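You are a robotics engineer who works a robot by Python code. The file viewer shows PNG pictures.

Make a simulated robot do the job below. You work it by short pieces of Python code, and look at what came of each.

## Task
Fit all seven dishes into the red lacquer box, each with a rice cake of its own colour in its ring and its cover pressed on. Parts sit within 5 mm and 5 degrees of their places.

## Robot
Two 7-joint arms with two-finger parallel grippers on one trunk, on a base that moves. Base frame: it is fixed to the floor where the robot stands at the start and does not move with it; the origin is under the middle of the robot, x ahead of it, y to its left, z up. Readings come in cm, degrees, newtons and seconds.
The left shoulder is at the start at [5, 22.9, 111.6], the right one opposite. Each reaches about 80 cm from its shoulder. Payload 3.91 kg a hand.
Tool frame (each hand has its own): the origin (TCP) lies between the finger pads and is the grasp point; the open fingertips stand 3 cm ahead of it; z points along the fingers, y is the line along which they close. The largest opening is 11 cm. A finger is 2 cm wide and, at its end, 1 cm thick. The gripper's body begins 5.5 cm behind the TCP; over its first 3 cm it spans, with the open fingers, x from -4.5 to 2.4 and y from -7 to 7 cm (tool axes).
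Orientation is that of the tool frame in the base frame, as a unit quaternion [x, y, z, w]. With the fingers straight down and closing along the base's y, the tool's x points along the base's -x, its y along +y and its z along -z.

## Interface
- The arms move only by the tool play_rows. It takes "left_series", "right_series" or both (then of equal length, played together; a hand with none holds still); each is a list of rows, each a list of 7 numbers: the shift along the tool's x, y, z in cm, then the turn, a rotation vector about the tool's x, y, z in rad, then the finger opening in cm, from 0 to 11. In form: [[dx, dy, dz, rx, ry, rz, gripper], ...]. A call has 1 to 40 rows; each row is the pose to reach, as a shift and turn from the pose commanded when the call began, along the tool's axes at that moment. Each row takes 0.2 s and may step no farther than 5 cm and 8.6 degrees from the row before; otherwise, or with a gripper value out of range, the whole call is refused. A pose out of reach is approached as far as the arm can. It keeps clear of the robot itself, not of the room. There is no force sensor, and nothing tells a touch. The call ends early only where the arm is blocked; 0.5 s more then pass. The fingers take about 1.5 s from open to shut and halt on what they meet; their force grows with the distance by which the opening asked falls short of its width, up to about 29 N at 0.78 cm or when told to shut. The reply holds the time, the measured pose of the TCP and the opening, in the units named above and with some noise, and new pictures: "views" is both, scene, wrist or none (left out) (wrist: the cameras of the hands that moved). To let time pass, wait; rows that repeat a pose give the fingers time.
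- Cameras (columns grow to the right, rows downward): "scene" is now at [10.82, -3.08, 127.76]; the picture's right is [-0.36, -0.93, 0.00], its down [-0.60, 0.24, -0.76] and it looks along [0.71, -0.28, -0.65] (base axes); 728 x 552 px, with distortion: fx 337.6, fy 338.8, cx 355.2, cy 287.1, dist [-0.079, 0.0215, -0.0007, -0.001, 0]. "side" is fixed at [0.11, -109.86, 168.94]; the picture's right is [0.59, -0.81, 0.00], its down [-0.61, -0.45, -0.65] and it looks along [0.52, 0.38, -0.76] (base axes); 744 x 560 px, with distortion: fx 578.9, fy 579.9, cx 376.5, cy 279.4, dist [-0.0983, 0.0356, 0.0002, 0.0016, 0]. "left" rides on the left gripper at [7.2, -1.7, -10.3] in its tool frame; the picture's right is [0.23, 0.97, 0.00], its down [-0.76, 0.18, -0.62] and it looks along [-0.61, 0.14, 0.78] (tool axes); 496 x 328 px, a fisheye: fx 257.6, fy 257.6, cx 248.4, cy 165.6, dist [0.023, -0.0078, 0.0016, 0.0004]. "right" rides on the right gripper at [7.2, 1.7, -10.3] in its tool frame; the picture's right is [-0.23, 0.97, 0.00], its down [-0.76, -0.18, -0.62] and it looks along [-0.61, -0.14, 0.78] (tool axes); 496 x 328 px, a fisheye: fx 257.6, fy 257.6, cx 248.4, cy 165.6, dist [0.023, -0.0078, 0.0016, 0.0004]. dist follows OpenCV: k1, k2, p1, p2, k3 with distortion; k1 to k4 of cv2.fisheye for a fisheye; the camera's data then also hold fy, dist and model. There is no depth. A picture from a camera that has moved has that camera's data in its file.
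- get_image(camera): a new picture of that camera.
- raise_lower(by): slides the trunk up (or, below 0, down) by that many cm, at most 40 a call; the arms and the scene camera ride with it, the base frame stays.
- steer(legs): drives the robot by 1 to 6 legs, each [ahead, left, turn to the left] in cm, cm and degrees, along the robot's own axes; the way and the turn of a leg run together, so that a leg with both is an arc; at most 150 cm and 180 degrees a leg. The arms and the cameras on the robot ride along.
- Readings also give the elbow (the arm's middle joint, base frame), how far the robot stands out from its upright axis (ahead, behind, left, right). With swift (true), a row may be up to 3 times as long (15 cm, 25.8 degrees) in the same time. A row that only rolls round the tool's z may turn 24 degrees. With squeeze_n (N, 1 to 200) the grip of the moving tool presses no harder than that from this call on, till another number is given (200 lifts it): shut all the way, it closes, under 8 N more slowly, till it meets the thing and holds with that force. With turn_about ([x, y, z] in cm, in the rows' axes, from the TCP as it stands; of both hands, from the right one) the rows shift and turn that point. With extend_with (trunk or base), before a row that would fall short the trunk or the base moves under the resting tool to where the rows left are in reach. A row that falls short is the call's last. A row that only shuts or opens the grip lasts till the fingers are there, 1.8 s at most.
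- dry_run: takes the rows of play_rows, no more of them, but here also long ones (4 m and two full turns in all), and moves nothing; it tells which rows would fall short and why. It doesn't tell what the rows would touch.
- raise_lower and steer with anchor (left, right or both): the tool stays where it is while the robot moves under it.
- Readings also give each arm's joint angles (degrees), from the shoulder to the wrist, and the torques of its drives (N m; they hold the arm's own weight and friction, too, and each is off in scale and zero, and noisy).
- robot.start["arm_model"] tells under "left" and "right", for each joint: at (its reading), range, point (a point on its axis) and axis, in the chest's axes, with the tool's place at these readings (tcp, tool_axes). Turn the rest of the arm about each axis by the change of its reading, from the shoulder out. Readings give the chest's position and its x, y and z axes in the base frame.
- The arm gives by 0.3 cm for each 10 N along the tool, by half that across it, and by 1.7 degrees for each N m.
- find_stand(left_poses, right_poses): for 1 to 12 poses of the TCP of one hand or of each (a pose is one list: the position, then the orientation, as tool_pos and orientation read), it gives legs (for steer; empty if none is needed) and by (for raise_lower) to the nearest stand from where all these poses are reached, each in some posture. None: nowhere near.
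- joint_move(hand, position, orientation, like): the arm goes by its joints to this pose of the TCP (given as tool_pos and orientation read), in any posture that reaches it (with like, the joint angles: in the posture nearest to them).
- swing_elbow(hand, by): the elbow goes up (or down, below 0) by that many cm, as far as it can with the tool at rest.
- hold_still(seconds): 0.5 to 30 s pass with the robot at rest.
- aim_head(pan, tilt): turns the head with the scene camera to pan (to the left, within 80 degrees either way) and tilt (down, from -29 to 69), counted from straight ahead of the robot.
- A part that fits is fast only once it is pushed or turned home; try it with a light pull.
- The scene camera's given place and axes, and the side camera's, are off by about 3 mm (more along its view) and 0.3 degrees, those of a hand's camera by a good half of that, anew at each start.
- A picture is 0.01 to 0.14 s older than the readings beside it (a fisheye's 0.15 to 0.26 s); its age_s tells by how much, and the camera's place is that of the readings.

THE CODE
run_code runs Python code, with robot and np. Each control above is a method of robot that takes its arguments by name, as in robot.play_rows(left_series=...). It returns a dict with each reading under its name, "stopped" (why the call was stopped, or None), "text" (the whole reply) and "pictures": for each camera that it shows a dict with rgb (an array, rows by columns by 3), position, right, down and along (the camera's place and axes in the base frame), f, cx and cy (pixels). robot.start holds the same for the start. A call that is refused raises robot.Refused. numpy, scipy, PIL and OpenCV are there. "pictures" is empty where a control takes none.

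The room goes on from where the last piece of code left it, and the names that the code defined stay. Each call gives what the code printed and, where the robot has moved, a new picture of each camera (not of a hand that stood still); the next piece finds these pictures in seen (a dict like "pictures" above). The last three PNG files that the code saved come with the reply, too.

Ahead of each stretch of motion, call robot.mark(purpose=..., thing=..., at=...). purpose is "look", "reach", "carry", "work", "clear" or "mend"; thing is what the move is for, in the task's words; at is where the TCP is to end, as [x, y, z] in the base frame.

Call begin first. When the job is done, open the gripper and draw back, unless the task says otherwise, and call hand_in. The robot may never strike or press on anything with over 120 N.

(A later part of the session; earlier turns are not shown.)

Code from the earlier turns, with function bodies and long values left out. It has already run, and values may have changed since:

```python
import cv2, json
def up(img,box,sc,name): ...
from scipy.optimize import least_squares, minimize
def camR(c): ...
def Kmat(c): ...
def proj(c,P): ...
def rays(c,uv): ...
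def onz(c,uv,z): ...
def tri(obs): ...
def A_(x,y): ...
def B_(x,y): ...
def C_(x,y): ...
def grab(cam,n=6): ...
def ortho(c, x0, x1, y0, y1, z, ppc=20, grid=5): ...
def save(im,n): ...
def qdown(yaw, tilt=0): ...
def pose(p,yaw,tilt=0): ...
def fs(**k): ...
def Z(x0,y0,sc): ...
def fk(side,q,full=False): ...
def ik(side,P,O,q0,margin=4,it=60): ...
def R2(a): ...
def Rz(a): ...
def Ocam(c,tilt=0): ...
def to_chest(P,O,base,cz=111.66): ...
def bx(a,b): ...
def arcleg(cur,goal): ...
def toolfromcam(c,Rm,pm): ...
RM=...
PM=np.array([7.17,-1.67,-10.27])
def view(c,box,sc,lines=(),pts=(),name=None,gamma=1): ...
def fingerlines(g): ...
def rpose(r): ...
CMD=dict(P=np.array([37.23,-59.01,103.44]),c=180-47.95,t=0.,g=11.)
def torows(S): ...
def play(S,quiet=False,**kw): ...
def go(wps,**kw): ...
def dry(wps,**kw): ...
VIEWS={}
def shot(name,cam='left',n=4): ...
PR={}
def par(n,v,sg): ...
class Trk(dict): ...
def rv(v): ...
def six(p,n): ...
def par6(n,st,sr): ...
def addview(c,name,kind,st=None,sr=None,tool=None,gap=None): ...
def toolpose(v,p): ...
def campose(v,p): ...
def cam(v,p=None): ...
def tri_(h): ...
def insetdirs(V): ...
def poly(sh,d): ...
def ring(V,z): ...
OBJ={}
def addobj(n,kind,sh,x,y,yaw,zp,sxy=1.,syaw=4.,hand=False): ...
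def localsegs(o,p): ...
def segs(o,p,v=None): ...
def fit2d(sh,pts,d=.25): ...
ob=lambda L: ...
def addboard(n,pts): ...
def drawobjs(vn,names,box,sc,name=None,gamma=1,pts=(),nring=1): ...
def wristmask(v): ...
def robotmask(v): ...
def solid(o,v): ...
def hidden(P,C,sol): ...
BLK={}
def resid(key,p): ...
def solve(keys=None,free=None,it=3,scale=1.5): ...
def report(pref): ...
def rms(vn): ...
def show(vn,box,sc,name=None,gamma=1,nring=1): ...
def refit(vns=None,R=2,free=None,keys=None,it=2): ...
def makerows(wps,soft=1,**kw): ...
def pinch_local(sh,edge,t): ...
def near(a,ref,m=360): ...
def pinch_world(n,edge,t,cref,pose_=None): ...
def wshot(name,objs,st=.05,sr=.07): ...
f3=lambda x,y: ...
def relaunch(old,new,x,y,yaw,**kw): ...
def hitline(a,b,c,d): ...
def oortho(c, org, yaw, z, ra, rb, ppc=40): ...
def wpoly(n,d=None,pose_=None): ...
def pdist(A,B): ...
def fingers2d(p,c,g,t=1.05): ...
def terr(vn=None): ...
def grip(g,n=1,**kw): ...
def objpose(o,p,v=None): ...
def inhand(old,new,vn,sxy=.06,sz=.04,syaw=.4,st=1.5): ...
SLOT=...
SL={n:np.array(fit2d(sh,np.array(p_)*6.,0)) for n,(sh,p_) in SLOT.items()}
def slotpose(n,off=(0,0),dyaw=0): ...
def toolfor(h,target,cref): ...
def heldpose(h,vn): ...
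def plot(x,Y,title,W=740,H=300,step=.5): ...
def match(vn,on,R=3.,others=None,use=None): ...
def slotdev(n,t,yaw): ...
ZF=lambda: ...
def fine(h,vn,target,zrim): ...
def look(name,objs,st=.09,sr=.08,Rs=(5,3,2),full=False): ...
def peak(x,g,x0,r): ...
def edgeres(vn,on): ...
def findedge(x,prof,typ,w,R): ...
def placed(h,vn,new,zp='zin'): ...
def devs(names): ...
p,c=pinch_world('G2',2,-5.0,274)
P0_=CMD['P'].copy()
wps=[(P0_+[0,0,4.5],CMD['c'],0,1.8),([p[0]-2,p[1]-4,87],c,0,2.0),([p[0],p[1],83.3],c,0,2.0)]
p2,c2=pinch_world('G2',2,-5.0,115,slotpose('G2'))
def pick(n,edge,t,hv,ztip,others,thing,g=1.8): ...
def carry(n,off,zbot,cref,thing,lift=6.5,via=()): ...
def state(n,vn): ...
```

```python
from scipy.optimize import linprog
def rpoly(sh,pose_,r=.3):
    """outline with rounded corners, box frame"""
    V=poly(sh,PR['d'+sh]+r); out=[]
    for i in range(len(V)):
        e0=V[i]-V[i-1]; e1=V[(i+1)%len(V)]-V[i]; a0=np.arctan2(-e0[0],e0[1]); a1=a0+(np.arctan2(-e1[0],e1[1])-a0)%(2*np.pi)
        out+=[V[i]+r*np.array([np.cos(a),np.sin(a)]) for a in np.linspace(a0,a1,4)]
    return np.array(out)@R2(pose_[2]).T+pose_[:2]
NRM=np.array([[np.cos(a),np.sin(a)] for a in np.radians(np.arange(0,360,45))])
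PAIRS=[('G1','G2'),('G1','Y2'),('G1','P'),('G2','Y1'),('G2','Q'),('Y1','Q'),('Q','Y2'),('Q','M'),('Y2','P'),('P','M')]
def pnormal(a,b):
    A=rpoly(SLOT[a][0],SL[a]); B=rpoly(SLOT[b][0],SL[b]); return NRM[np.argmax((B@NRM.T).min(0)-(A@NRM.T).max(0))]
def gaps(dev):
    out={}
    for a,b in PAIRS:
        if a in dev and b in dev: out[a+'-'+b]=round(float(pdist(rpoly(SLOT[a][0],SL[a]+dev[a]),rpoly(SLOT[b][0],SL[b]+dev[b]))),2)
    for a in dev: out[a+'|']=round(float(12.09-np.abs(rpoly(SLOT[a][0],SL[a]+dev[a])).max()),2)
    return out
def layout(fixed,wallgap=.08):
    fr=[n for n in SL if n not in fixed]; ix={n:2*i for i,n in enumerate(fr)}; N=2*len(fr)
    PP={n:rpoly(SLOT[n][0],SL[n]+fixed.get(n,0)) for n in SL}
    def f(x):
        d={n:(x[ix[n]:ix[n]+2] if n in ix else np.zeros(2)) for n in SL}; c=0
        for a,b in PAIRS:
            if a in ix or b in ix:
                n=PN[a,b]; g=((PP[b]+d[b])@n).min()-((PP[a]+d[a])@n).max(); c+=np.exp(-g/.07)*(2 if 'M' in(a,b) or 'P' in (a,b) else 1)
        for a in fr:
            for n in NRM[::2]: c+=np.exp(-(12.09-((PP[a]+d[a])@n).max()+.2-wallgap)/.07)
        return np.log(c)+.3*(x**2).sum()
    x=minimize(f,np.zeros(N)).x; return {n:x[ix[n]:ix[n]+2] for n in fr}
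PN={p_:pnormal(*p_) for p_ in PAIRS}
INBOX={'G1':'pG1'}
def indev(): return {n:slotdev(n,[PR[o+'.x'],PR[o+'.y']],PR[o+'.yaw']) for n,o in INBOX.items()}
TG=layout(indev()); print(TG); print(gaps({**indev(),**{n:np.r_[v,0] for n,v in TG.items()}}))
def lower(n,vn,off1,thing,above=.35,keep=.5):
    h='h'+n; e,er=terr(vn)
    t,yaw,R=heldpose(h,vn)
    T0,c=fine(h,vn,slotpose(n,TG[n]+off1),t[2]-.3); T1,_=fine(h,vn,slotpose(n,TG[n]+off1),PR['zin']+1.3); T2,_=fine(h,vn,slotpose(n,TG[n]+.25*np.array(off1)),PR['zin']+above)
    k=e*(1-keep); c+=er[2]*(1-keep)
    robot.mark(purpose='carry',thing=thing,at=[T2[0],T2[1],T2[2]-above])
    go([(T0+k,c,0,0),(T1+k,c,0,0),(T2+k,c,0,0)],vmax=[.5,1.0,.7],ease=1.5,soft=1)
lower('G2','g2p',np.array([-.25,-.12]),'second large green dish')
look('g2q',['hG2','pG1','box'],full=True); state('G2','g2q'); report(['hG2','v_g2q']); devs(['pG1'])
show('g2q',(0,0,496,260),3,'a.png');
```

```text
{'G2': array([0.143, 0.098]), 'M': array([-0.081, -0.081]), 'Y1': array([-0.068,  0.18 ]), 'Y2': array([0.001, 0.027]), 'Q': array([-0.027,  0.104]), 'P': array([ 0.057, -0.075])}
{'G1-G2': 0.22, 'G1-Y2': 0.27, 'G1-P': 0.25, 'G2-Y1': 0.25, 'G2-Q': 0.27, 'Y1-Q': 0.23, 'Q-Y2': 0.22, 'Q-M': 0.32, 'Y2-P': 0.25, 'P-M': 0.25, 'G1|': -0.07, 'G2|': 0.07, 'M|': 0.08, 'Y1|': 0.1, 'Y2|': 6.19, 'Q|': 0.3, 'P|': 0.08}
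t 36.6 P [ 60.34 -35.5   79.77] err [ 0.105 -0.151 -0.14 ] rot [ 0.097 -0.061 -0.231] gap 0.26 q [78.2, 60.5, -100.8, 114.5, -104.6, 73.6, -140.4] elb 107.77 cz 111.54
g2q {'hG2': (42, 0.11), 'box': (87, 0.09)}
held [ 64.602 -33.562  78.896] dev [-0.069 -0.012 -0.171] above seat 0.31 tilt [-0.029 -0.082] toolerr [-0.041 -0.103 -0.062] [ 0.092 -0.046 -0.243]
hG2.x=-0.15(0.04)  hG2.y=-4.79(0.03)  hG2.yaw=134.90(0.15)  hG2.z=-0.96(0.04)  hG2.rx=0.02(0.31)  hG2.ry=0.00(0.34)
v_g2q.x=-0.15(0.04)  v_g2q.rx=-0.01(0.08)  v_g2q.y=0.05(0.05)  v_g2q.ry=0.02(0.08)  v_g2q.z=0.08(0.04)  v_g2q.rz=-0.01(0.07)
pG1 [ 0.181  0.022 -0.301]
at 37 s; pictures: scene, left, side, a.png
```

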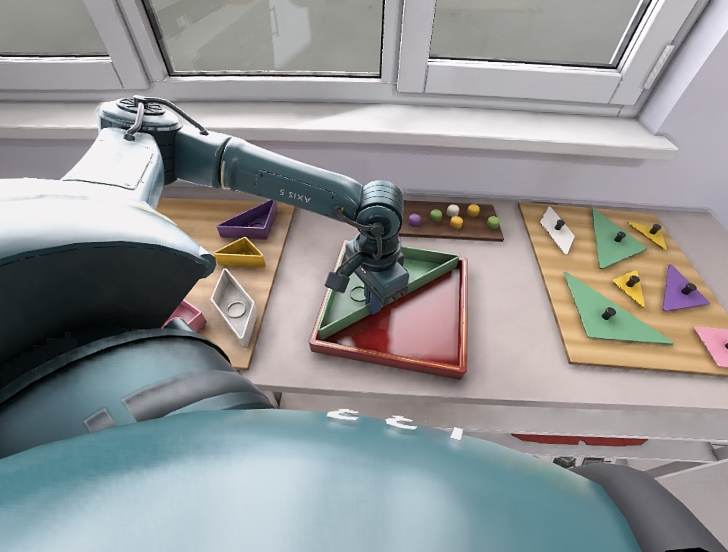

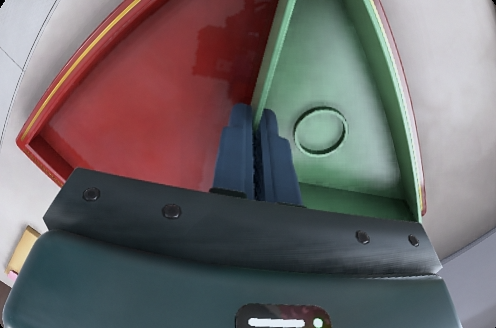

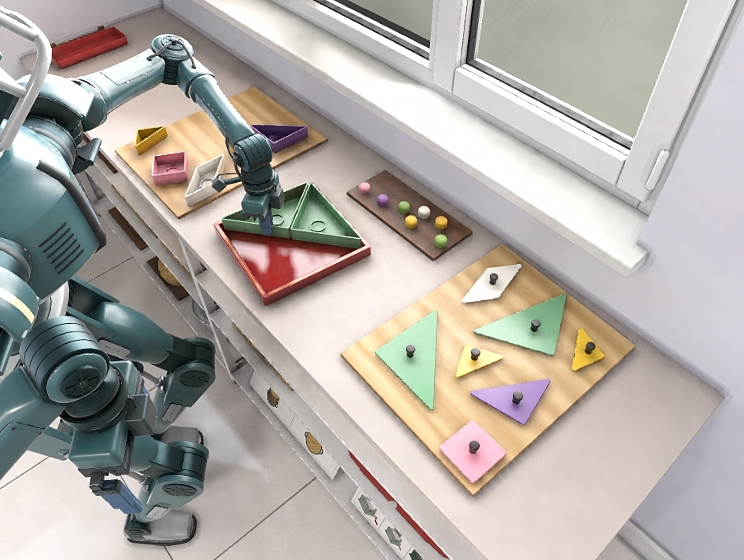

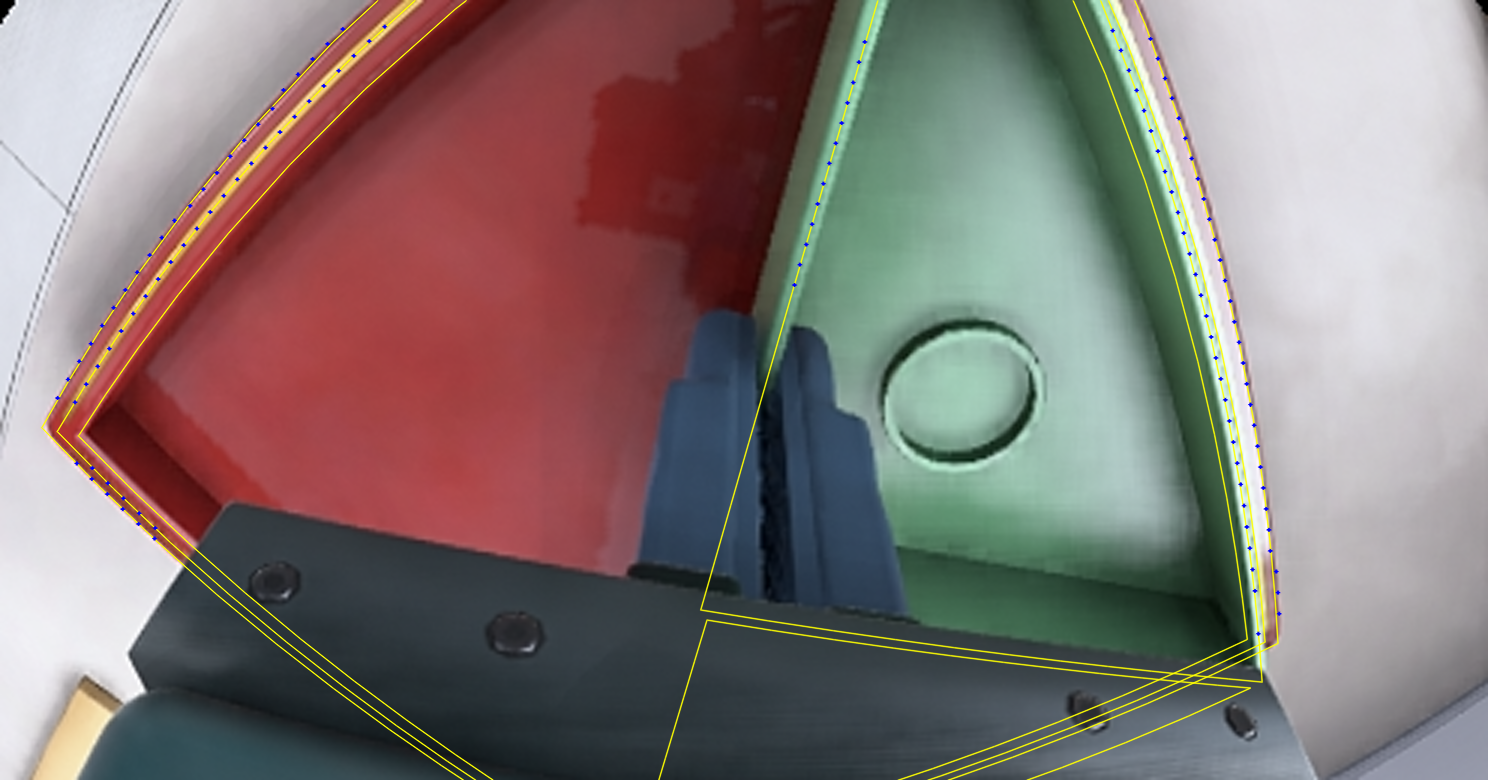

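```python
def sideshift(boxes,ref='side0',new=None,z=77.):
    a=VIEWS[ref]; new=new or grab('side',3); c=cam(a); out=[]
    for x0,y0,x1,y1 in boxes:
        g1=a['rgb'][y0:y1,x0:x1,1].astype(np.float32); g2=new['rgb'][y0:y1,x0:x1,1].astype(np.float32)
        try: cc,W=cv2.findTransformECC(g1,g2,np.eye(2,3,dtype=np.float32),cv2.MOTION_TRANSLATION,(3,100,1e-6),None,1)
        except cv2.error: out.append(None); continue
        m=np.array([(x0+x1)/2,(y0+y1)/2]); p=onz(c,[m,m+W[:,2]],z); out.append((np.round(p[1,:2]-p[0,:2],3).tolist(),round(cc,3)))
    return out
print(sideshift([(255,293,280,310),(364,240,378,262),(345,185,362,202)]))
relaunch('box','box2',PR['box.x'],PR['box.y'],PR['box.yaw'])
for vn in('g1s','g2p','g2q'):
    VIEWS[vn]['objs']=['box2' if o=='box' else o for o in VIEWS[vn]['objs']]; BLK[(vn,'box2')]=BLK.pop((vn,'box'))
solve(it=2); report(['box','box2','m_left','v_g1s','v_g2p','v_g2q'])
for vn in VIEWS:
    if VIEWS[vn]['kind']=='left' and 'cmd' in VIEWS[vn]:
        v=VIEWS[vn]; P,O=toolpose(v,PR); print(vn,'fit-reading',P-v['tool'][0],'camdata-reading',toolfromcam(v,RM,PM)[0]-v['tool'][0],'reading-cmd',v['tool'][0]-v['cmd'][0])
```

```text
[([0.086, 0.002], 0.913), ([-0.005, -0.008], 0.999), ([0.001, 0.001], 0.998)]
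box.x=62.25(0.04)  box.y=-40.17(0.04)  box.yaw=-19.95(0.08)
box2.x=62.31(0.05)  box2.y=-40.21(0.06)  box2.yaw=-19.95(0.11)
m_left.x=-0.14(0.04)  m_left.rx=-0.01(0.04)  m_left.y=-0.06(0.03)  m_left.ry=-0.17(0.06)  m_left.z=0.01(0.04)  m_left.rz=-0.10(0.06)
v_g1s.x=0.10(0.06)  v_g1s.rx=-0.02(0.08)  v_g1s.y=-0.01(0.07)  v_g1s.ry=0.04(0.06)  v_g1s.z=-0.05(0.03)  v_g1s.rz=-0.01(0.07)
v_g2p.x=0.01(0.06)  v_g2p.rx=-0.00(0.08)  v_g2p.y=-0.01(0.07)  v_g2p.ry=-0.00(0.08)  v_g2p.z=0.00(0.07)  v_g2p.rz=0.01(0.07)
v_g2q.x=-0.12(0.06)  v_g2q.rx=-0.01(0.08)  v_g2q.y=0.02(0.06)  v_g2q.ry=0.01(0.08)  v_g2q.z=0.08(0.04)  v_g2q.rz=-0.01(0.07)
w1 fit-reading [-0.084 -0.071 -0.053] camdata-reading [ 0.016 -0.15   0.177] reading-cmd [0.09 0.2  0.07]
w2 fit-reading [-0.054 -0.097 -0.092] camdata-reading [ 0.106 -0.094 -0.026] reading-cmd [ 0.03 -0.05 -0.01]
g1h fit-reading [-0.049 -0.008  0.054] camdata-reading [0.063 0.029 0.204] reading-cmd [ 0.171 -0.109 -0.29 ]
g1g fit-reading [ 0.025 -0.006 -0.052] camdata-reading [ 0.08  -0.278  0.121] reading-cmd [ 0.119 -0.005  0.007]
g1p fit-reading [0.003 0.112 0.055] camdata-reading [-0.004 -0.144 -0.084] reading-cmd [ 0.061 -0.012 -0.19 ]
g1q fit-reading [-0.001  0.067  0.029] camdata-reading [ 0.159 -0.2    0.009] reading-cmd [-0.004 -0.023 -0.129]
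g1r fit-reading [ 0.014  0.015 -0.039] camdata-reading [ 0.041 -0.131  0.036] reading-cmd [0.09  0.007 0.013]
g1s fit-reading [ 0.101 -0.007 -0.051] camdata-reading [ 0.04  -0.121  0.036] reading-cmd [0.09  0.007 0.013]
g2h fit-reading [-0.059 -0.128 -0.017] camdata-reading [ 0.066 -0.097  0.166] reading-cmd [ 0.122 -0.082 -0.13 ]
g2g fit-reading [0.084 0.015 0.065] camdata-reading [ 0.11  -0.123  0.173] reading-cmd [-0.023 -0.119 -0.236]
g2p fit-reading [ 0.006 -0.013  0.005] camdata-reading [-0.061  0.138  0.01 ] reading-cmd [ 0.261 -0.182 -0.02 ]
g2q fit-reading [-0.116  0.023  0.079] camdata-reading [-0.102  0.155  0.008] reading-cmd [ 0.105 -0.151 -0.14 ]
at 37 s; pictures: none, as the robot has not moved
```

```python
for vn in('g1s','g2p','g2q'):
    VIEWS[vn]['objs']=['box' if o=='box2' else o for o in VIEWS[vn]['objs']]; BLK[(vn,'box')]=BLK.pop((vn,'box2'))
solve(it=1)
def setdown(n,vn,thing,gain=.85):
    T,c=fine('h'+n,vn,slotpose(n,TG[n]),PR['zin']-.03); d=T-CMD['P']; print('step',d,c-CMD['c'])
    assert np.abs(d[:2]).max()<.35 and -.8<d[2]<0
    T[:2]=CMD['P'][:2]+gain*d[:2]
    robot.mark(purpose='carry',thing=thing,at=[float(x) for x in T])
    go([(np.r_[T[:2],T[2]+.15],c,0,0),(T,c,0,0)],vmax=[.3,.3],ease=1,soft=1)
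def release(n,vn,thing,g=1.8):
    robot.mark(purpose='clear',thing=thing,at=[CMD['P'][0],CMD['P'][1],CMD['P'][2]+4.5])
    grip(g,2)
    x,y,yaw=slotpose(n,TG[n]); addobj('p'+n,'dish',SLOT[n][0],x,y,yaw,'zin',.3,1.); INBOX[n]='p'+n
    look(vn,list(INBOX.values())+['box'],full=True); print(indev()); print(gaps(indev()))
setdown('G2','g2q','second large green dish')
look('g2r',['hG2','pG1','box']); state('G2','g2r')
t,yaw,_=heldpose('hG2','g2r'); assert np.abs(slotdev('G2',t,yaw)[:2]-TG['G2']).max()<.13 and t[2]-PR['zin']<.15
release('G2','g2s','second large green dish')
def reach(n,edge,t,cref,thing,g=2.0,zt=86.,zh=83.):
    p,c=pinch_world(n,edge,t,cref); P0_=CMD['P'].copy(); d=P0_[:2]-p; d/=np.linalg.norm(d)
    wps=[(np.r_[P0_[:2],max(P0_[2]+2,84.2)],CMD['c'],0,CMD['g']),(np.r_[p+3*d,zt],c,0,g),(np.r_[p,zh],c,0,g)]
    tx=dry(wps); assert tx.startswith('every'),tx
    robot.mark(purpose='reach',thing=thing,at=[p[0],p[1],79.5])
    go(wps,vmax=[2.4,4.2,2.2],soft=1)
reach('Y1',2,-2.7,213,'small yellow dish')
look('y1h',['Y1','M','P','Q','bD'],full=True); report(['Y1','v_y1h'])
show('y1h',(0,0,496,260),3,'a.png');
```

```text
step [ 0.243  0.018 -0.336] 0.17146796188899316
t 37.5 P [ 60.47 -35.35  79.39] err [ 0.029 -0.017 -0.184] rot [ 0.036 -0.158 -0.086] gap 0.26 q [77.9, 60.5, -100.8, 114.0, -104.6, 73.3, -140.5] elb 107.56 cz 111.54
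g2r {'hG2': (43, 0.06), 'box': (89, 0.11)}
held [ 64.81  -33.485  78.631] dev [0.1   0.131 0.134] above seat 0.04 tilt [-0.136  0.005] toolerr [-0.031 -0.063  0.004] [ 0.005 -0.129 -0.087]
t 38.3 P [ 60.55 -35.38  79.45] err [ 0.109 -0.047 -0.124] rot [ 0.036 -0.158 -0.086] gap 1.83 q [77.8, 60.5, -100.8, 113.7, -104.6, 73.1, -140.7] elb 107.49 cz 111.54
g2s {'pG2': (52, 0.05), 'box': (89, 0.07)}
{'G1': array([ 0.182,  0.022, -0.302]), 'G2': array([0.105, 0.148, 0.162])}
{'G1-G2': 0.26, 'G1|': -0.07, 'G2|': -0.01}
t 42.7 P [ 79.26 -12.63  83.03] err [0.052 0.011 0.03 ] rot [ 0.033 -0.11  -0.074] gap 2.01 q [78.4, 91.4, -96.3, 92.2, -90.5, 72.0, -98.1] elb 111.34 cz 111.59
y1h {'Y1': (30, 0.08), 'M': (11, 0.12), 'P': (37, 0.05), 'Q': (20, 0.11), 'bD': (34, 0.68)}
Y1.x=78.33(0.03)  Y1.y=-10.51(0.03)  Y1.yaw=-11.82(0.13)
v_y1h.x=0.09(0.04)  v_y1h.rx=-0.08(0.06)  v_y1h.y=-0.07(0.04)  v_y1h.ry=-0.05(0.06)  v_y1h.z=-0.12(0.04)  v_y1h.rz=0.01(0.05)
at 43 s; pictures: scene, left, side, a.png
```

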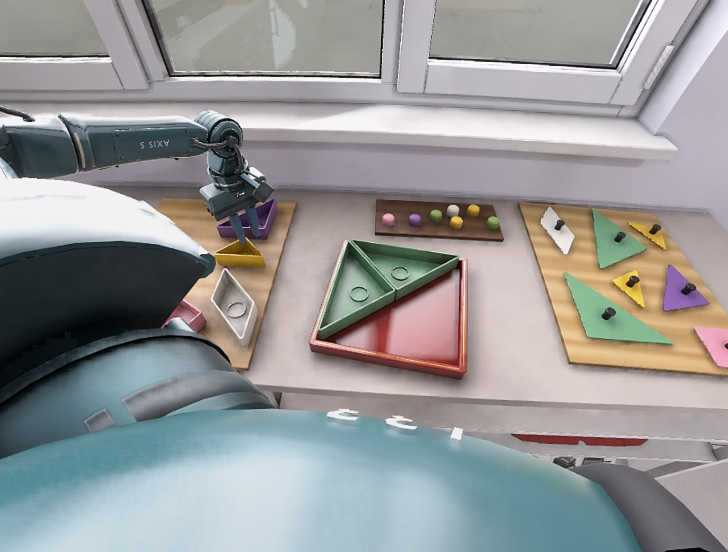

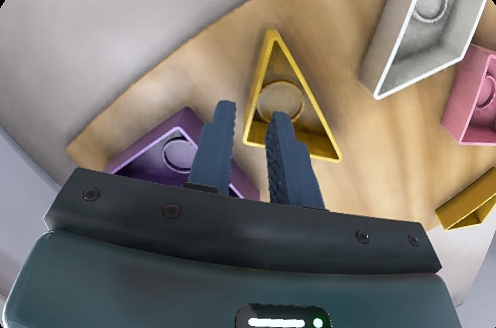

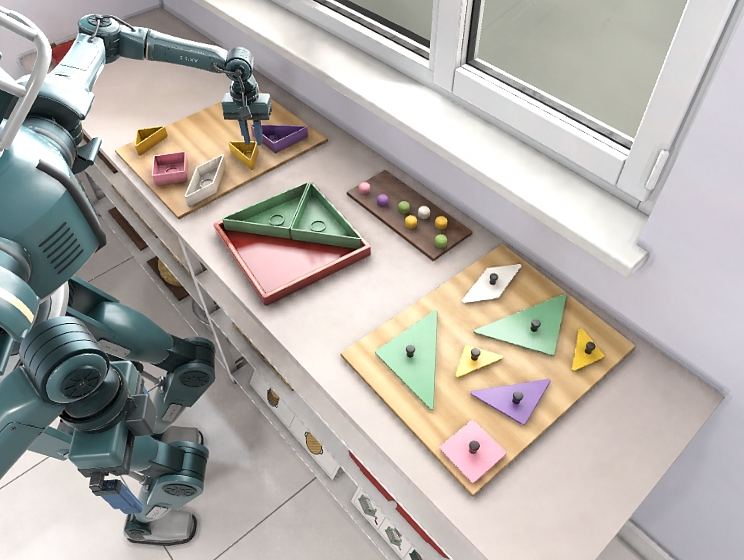

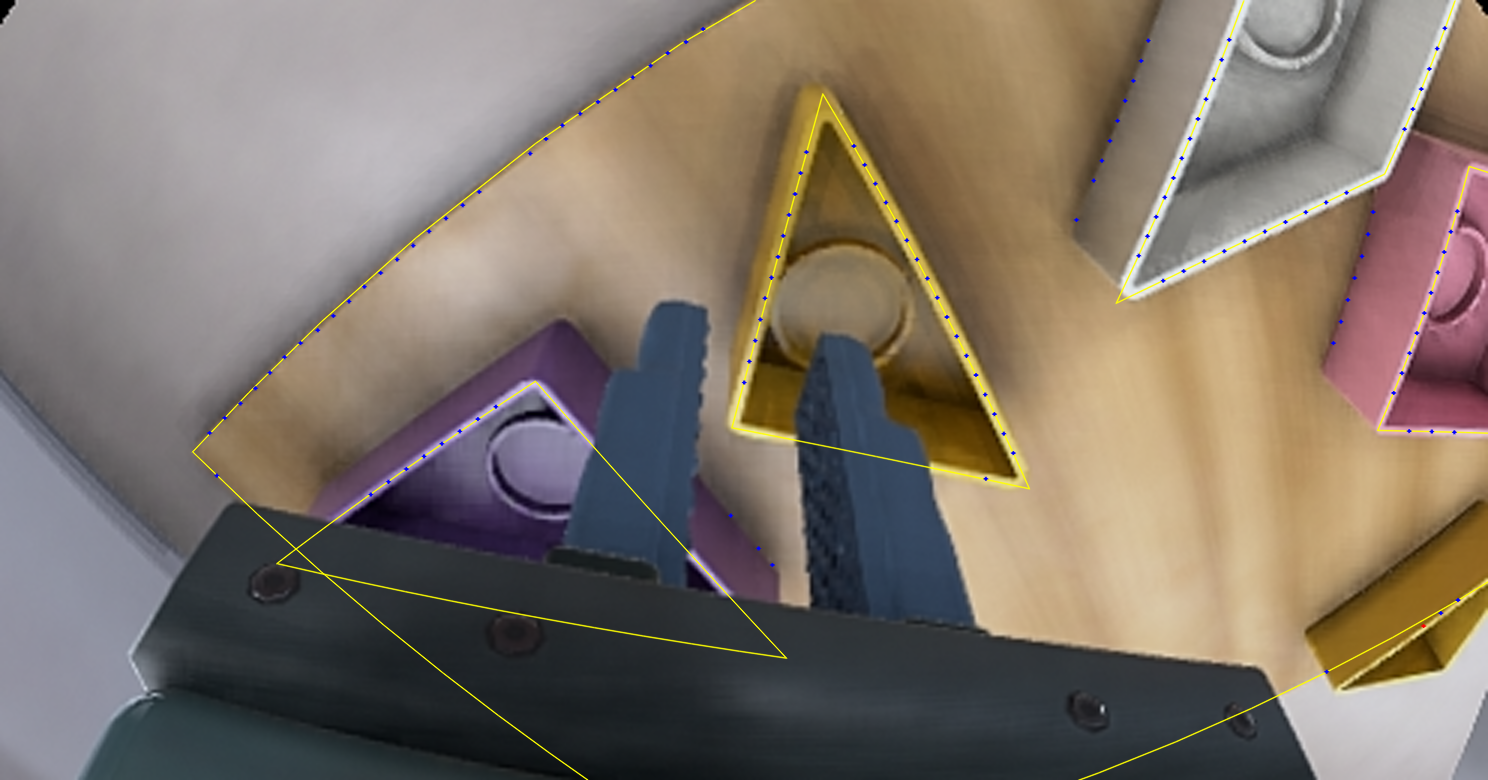

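```python
TG=layout(indev()); print(TG)
pick('Y1',2,-2.7,'y1h',76.5,['M','P','Q'],'small yellow dish',g=1.7)
carry('Y1',TG['Y1']+[.12,-.4],79.1,205,'small yellow dish',lift=6)
look('y1p',['hY1','pG1','pG2','box'],full=True); state('Y1','y1p'); report(['hY1','v_y1p','m_left']); print(indev())
show('y1p',(0,0,496,260),3,'a.png');
```

```text
{'M': array([-0.085, -0.085]), 'Y1': array([-0.073,  0.165]), 'Y2': array([-0.003,  0.023]), 'Q': array([-0.033,  0.094]), 'P': array([ 0.052, -0.078])}
t 44.0 P [ 79.19 -12.67  79.48] err [ 0.139 -0.088 -0.064] rot [ 0.033 -0.11  -0.258] gap 1.71 q [74.6, 89.2, -98.7, 90.2, -90.4, 65.8, -97.8] elb 110.59 cz 111.59
t 44.7 P [ 79.19 -12.67  79.48] err [ 0.139 -0.088 -0.064] rot [ 0.033 -0.11  -0.258] gap 0.22 q [74.6, 89.2, -98.8, 90.2, -90.5, 65.8, -97.8] elb 110.59 cz 111.59
y1g {'Y1c': (28, 0.09), 'M': (13, 0.29), 'P': (40, 0.09), 'Q': (8, 0.33)}
Y1.x=78.33(0.03)  Y1.y=-10.51(0.03)  Y1.yaw=-11.82(0.13)
Y1c.x=78.33(0.02)  Y1c.y=-10.53(0.02)  Y1c.yaw=-12.06(0.19)
hY1.x=-0.47(nan)  hY1.y=-2.28(nan)  hY1.yaw=134.87(nan)  hY1.z=-1.06(nan)  hY1.rx=-0.09(nan)  hY1.ry=-0.14(nan)
t 48.2 P [ 55.97 -33.81  83.56] err [ 0.08  -0.02  -0.096] rot [ 0.137 -0.087 -0.017] gap 0.22 q [81.5, 63.0, -99.4, 126.1, -103.3, 78.8, -42.1] elb 109.04 cz 111.44
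y1p {'hY1': (27, 0.08), 'pG1': (44, 0.15), 'pG2': (21, 0.14), 'box': (53, 0.2)}
held [ 55.43  -31.534  82.433] dev [ 0.14  -0.213  0.099] above seat 3.84 tilt [ 0.111 -0.252] toolerr [ 0.074 -0.022 -0.185] [ 0.174 -0.064 -0.028]
hY1.x=-0.48(0.03)  hY1.y=-2.29(0.02)  hY1.yaw=135.02(0.18)  hY1.z=-1.05(0.03)  hY1.rx=-0.15(0.29)  hY1.ry=-0.13(0.33)
v_y1p.x=-0.01(0.03)  v_y1p.rx=0.04(0.07)  v_y1p.y=-0.00(0.03)  v_y1p.ry=0.02(0.07)  v_y1p.z=-0.09(0.04)  v_y1p.rz=-0.01(0.07)
m_left.x=-0.14(0.03)  m_left.rx=0.03(0.03)  m_left.y=-0.07(0.02)  m_left.ry=-0.19(0.05)  m_left.z=-0.01(0.04)  m_left.rz=-0.13(0.05)
{'G1': array([ 0.154,  0.048, -0.319]), 'G2': array([0.167, 0.123, 0.173])}
at 48 s; pictures: scene, left, side, a.png
```

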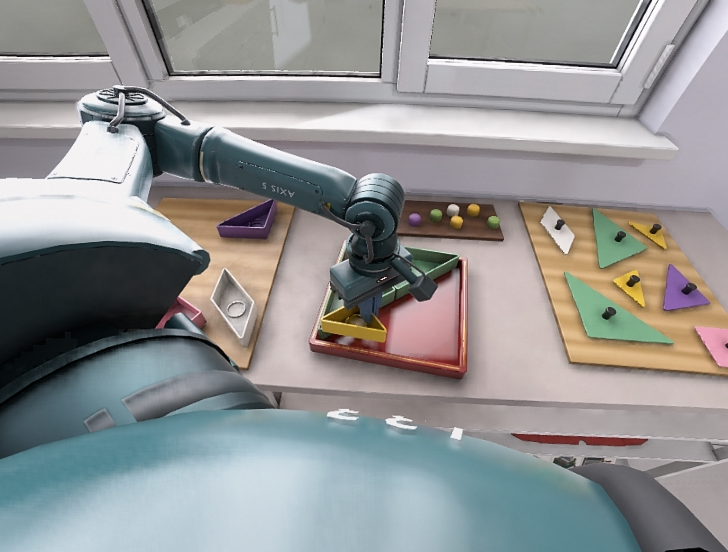

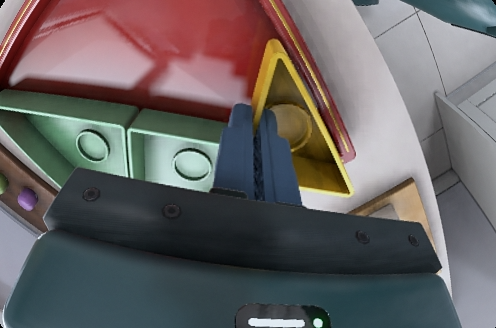

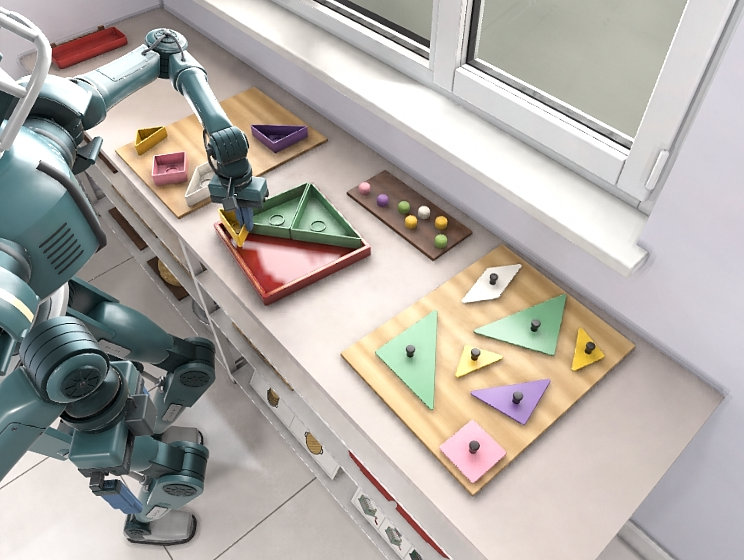

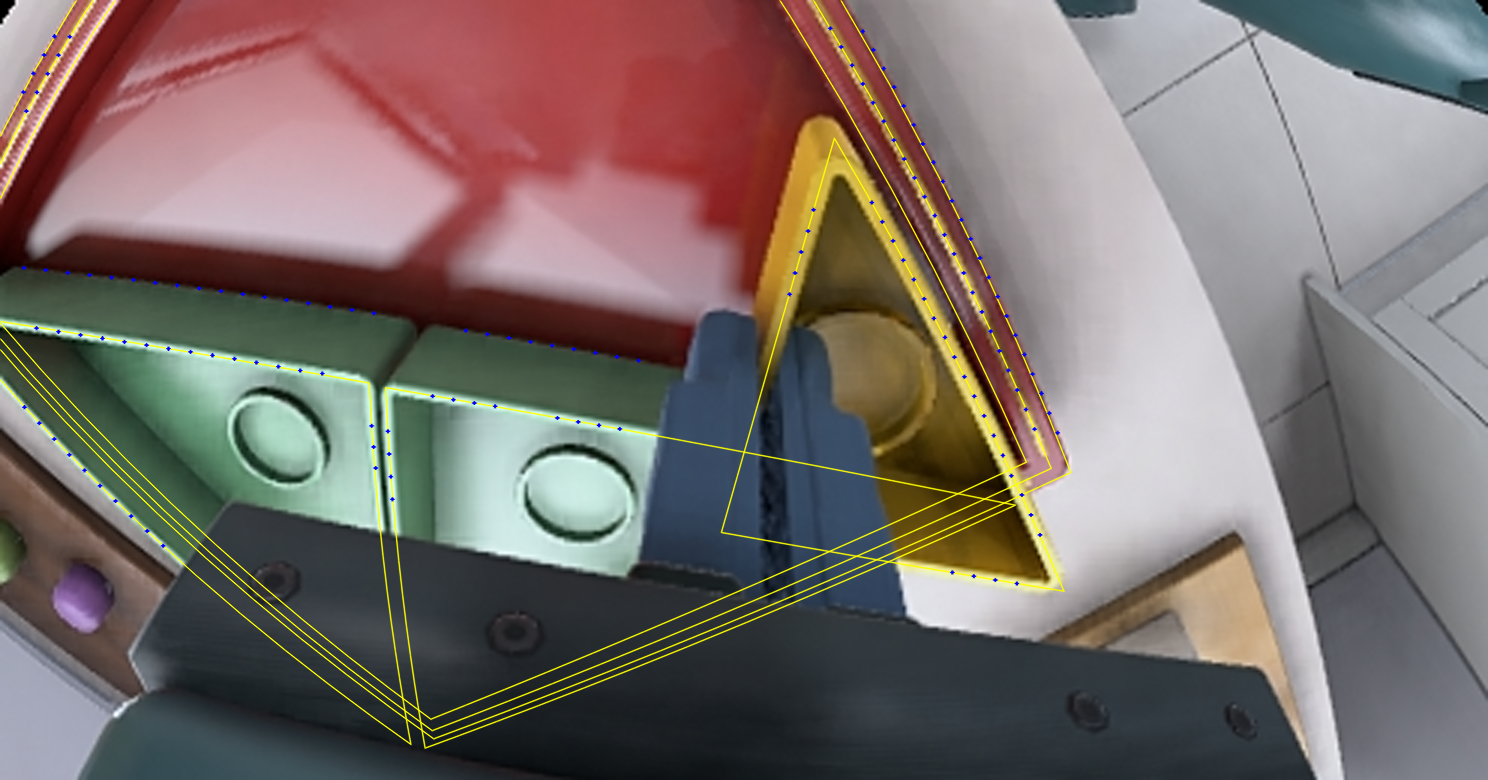

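```python
TG=layout(indev())
def allin(): return list(INBOX.values())+['box']
def finish(n,tag,off1,thing,g=1.8):
    lower(n,tag+'p',np.array(off1),thing)
    look(tag+'q',['h'+n]+allin()); state(n,tag+'q')
    t,yaw,R=heldpose('h'+n,tag+'q'); assert t[2]-PR['zin']<.6
    setdown(n,tag+'q',thing)
    look(tag+'r',['h'+n]+allin()); state(n,tag+'r'); print('target',TG[n])
    t,yaw,_=heldpose('h'+n,tag+'r'); assert np.abs(slotdev(n,t,yaw)[:2]-TG[n]).max()<.14 and t[2]-PR['zin']<.17
    release(n,tag+'s',thing,g)
finish('Y1','y1',[.12,-.35],'small yellow dish',1.7)
show('y1s',(0,0,496,260),3,'b.png')
reach('Q',2,4.0,318,'pink square dish')
look('qh',['Q','Y2','P','bD'],full=True); report(['Q','v_qh'])
show('qh',(0,0,496,260),3,'a.png');
```

```text
t 49.7 P [ 55.97 -33.47  79.93] err [ 0.115 -0.015 -0.144] rot [ 0.137 -0.087  0.095] gap 0.22 q [77.0, 62.1, -101.5, 123.9, -108.3, 74.8, -42.1] elb 107.33 cz 111.44
y1q {'hY1': (25, 0.08), 'pG1': (31, 0.16), 'pG2': (26, 0.24), 'box': (51, 0.18)}
held [ 55.486 -31.195  78.858] dev [0.078 0.125 0.088] above seat 0.27 tilt [ 0.085 -0.187] toolerr [ 0.163 -0.017 -0.172] [ 0.128 -0.1    0.093]
step [-0.127  0.099 -0.295] -0.08785124752841966
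t 50.6 P [ 55.78 -33.46  79.71] err [ 0.033 -0.089 -0.068] rot [ 0.137 -0.087  0.183] gap 0.22 q [76.8, 62.0, -101.6, 124.1, -108.8, 74.7, -41.7] elb 107.06 cz 111.44
y1r {'hY1': (28, 0.06), 'pG1': (30, 0.19), 'pG2': (24, 0.16), 'box': (54, 0.26)}
held [ 55.318 -31.192  78.748] dev [-0.081  0.071  0.048] above seat 0.15 tilt [ 0.05  -0.189] toolerr [ 0.1   -0.098  0.011] [ 0.123 -0.122  0.168]
target [-0.072  0.178]
t 51.4 P [ 55.76 -33.48  79.79] err [ 0.013 -0.109  0.012] rot [ 0.137 -0.087  0.183] gap 1.68 q [76.7, 62.0, -101.6, 124.3, -108.9, 74.8, -41.5] elb 107.44 cz 111.44
y1s {'pG1': (30, 0.12), 'pG2': (18, 0.19), 'pY1': (35, 0.08), 'box': (54, 0.2)}
{'G1': array([ 0.151,  0.048, -0.261]), 'G2': array([0.172, 0.124, 0.132]), 'Y1': array([-0.07 ,  0.064, -0.053])}
{'G1-G2': 0.14, 'G2-Y1': 0.32, 'G1|': -0.04, 'G2|': 0.01, 'Y1|': 0.09}
t 56.0 P [59.55 -2.08 82.81] err [ 0.174 -0.055 -0.19 ] rot [ 0.066 -0.148 -0.02 ] gap 1.99 q [79.3, 130.8, -108.5, 132.7, -103.6, 65.8, 10.0] elb 114.64 cz 111.69
qh {'Q': (33, 0.05), 'Y2': (31, 0.13), 'P': (30, 0.02), 'bD': (18, 0.31)}
Q.x=62.07(0.03)  Q.y=0.97(0.03)  Q.yaw=-41.76(0.16)
v_qh.x=-0.06(0.04)  v_qh.rx=-0.02(0.06)  v_qh.y=-0.06(0.03)  v_qh.ry=0.01(0.07)  v_qh.z=0.02(0.03)  v_qh.rz=0.02(0.06)
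at 56 s; pictures: scene, left, side, b.png, a.png
```

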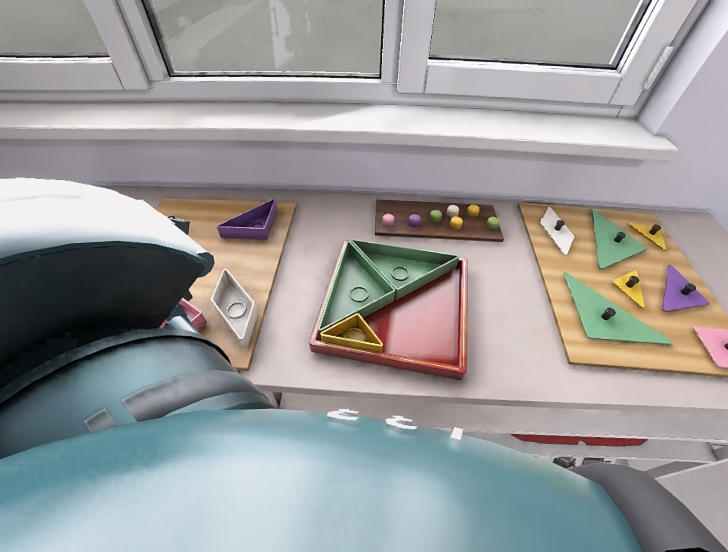

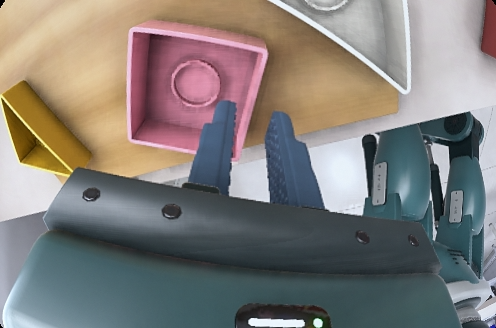

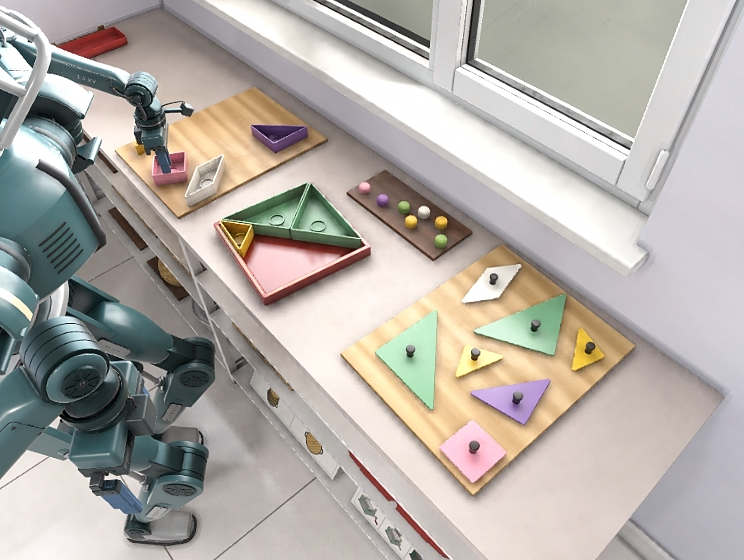

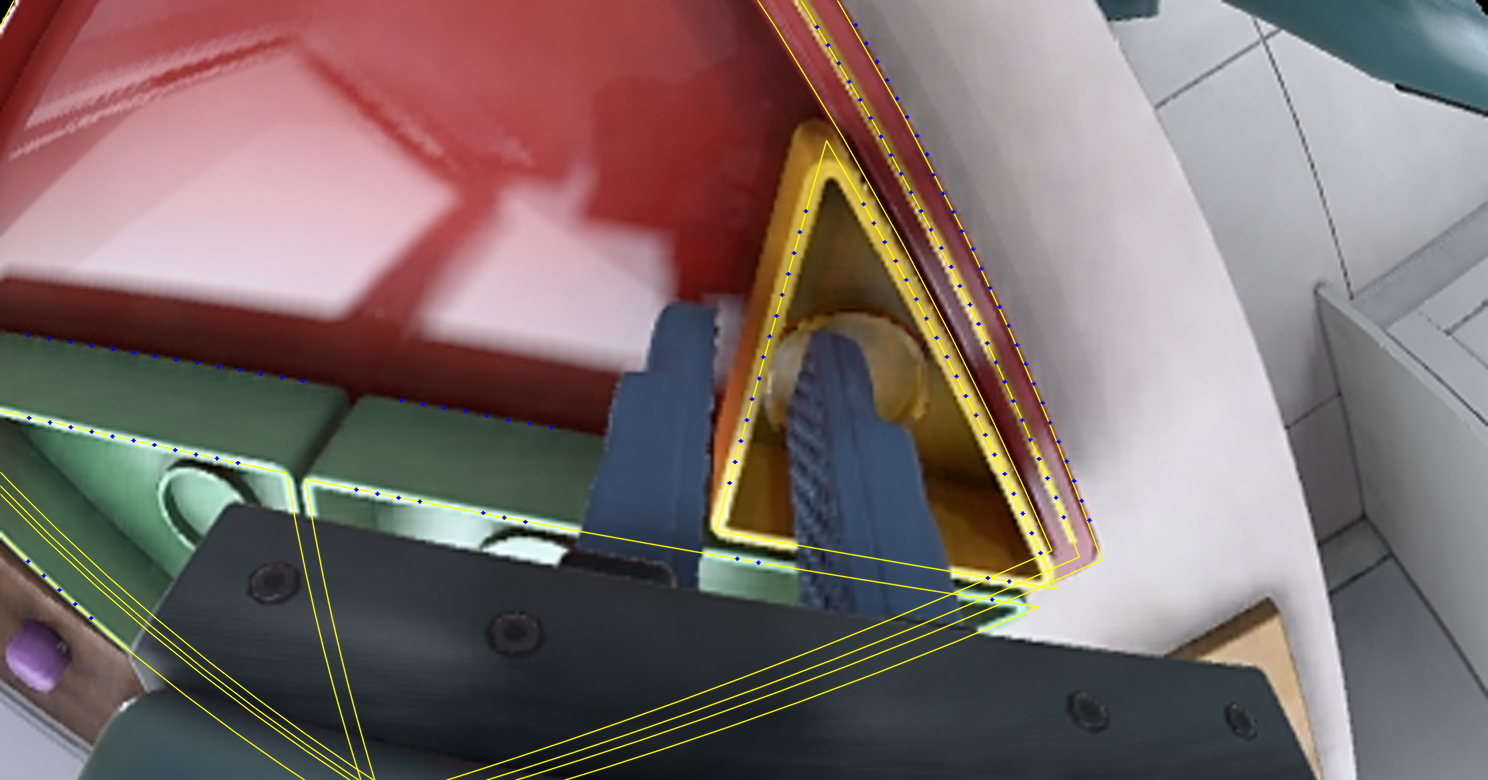

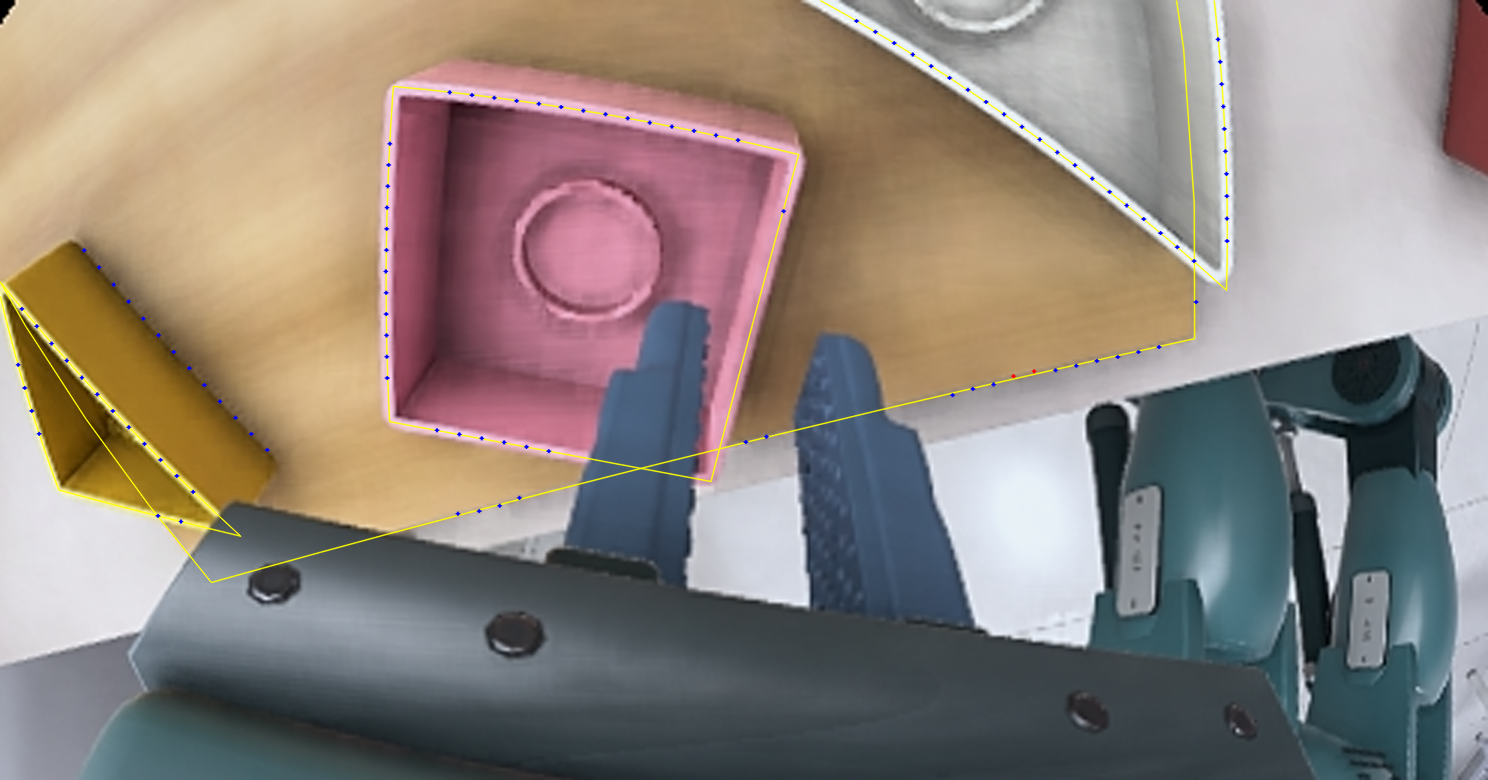

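```python
TG=layout(indev()); print(TG)
pick('Q',2,4.0,'qh',76.5,['Y2','P'],'pink square dish')
carry('Q',TG['Q']+[.05,-.35],79.1,295,'pink square dish',lift=6)
look('qp',['hQ']+allin(),full=True); state('Q','qp'); report(['hQ','v_qp','m_left']); print(indev())
show('qp',(0,0,496,260),3,'a.png');
```

```text
{'M': array([-0.083, -0.083]), 'Y2': array([ 0.034, -0.   ]), 'Q': array([0.016, 0.062]), 'P': array([ 0.069, -0.092])}
t 57.1 P [59.49 -1.97 79.5 ] err [ 0.224 -0.073 -0.085] rot [ 0.066 -0.148  0.068] gap 1.79 q [80.2, 127.6, -116.1, 129.9, -108.6, 60.6, 12.1] elb 113.82 cz 111.71
t 57.9 P [59.5  -1.97 79.52] err [ 0.234 -0.073 -0.065] rot [ 0.066 -0.148  0.068] gap 0.18 q [80.3, 127.6, -116.1, 129.9, -108.6, 60.6, 12.1] elb 113.82 cz 111.71
qg {'Qc': (34, 0.07), 'Y2': (20, 1.29), 'P': (37, 0.06)}
Q.x=62.07(0.03)  Q.y=0.97(0.03)  Q.yaw=-41.76(0.16)
Qc.x=62.12(0.03)  Qc.y=1.02(0.02)  Qc.yaw=-41.73(0.20)
hQ.x=0.05(nan)  hQ.y=4.01(nan)  hQ.yaw=-0.04(nan)  hQ.z=-1.14(nan)  hQ.rx=-0.14(nan)  hQ.ry=0.06(nan)
t 61.8 P [ 52.89 -40.24  83.7 ] err [-0.051 -0.167 -0.038] rot [0.026 0.255 0.169] gap 0.18 q [82.8, 48.6, -99.5, 119.3, -101.3, 79.4, 55.4] elb 108.49 cz 111.7
qp {'hQ': (34, 0.05), 'pG1': (14, 0.11), 'pG2': (15, 0.06), 'box': (44, 0.11)}
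held [ 56.595 -38.52   82.495] dev [ 0.107 -0.379  0.154] above seat 3.90 tilt [ 0.357 -0.114] toolerr [ 0.015 -0.117 -0.092] [0.047 0.264 0.114]
hQ.x=0.04(0.02)  hQ.y=4.01(0.02)  hQ.yaw=0.01(0.18)  hQ.z=-1.13(0.03)  hQ.rx=-0.06(0.28)  hQ.ry=0.10(0.31)
v_qp.x=0.07(0.04)  v_qp.rx=0.02(0.08)  v_qp.y=0.05(0.03)  v_qp.ry=0.01(0.08)  v_qp.z=-0.05(0.04)  v_qp.rz=-0.05(0.05)
m_left.x=-0.14(0.02)  m_left.rx=0.03(0.03)  m_left.y=-0.07(0.02)  m_left.ry=-0.20(0.05)  m_left.z=-0.01(0.03)  m_left.rz=-0.12(0.05)
{'G1': array([ 0.145,  0.056, -0.253]), 'G2': array([0.177, 0.124, 0.123]), 'Y1': array([-0.068,  0.067, -0.062])}
at 62 s; pictures: scene, left, side, a.png
```

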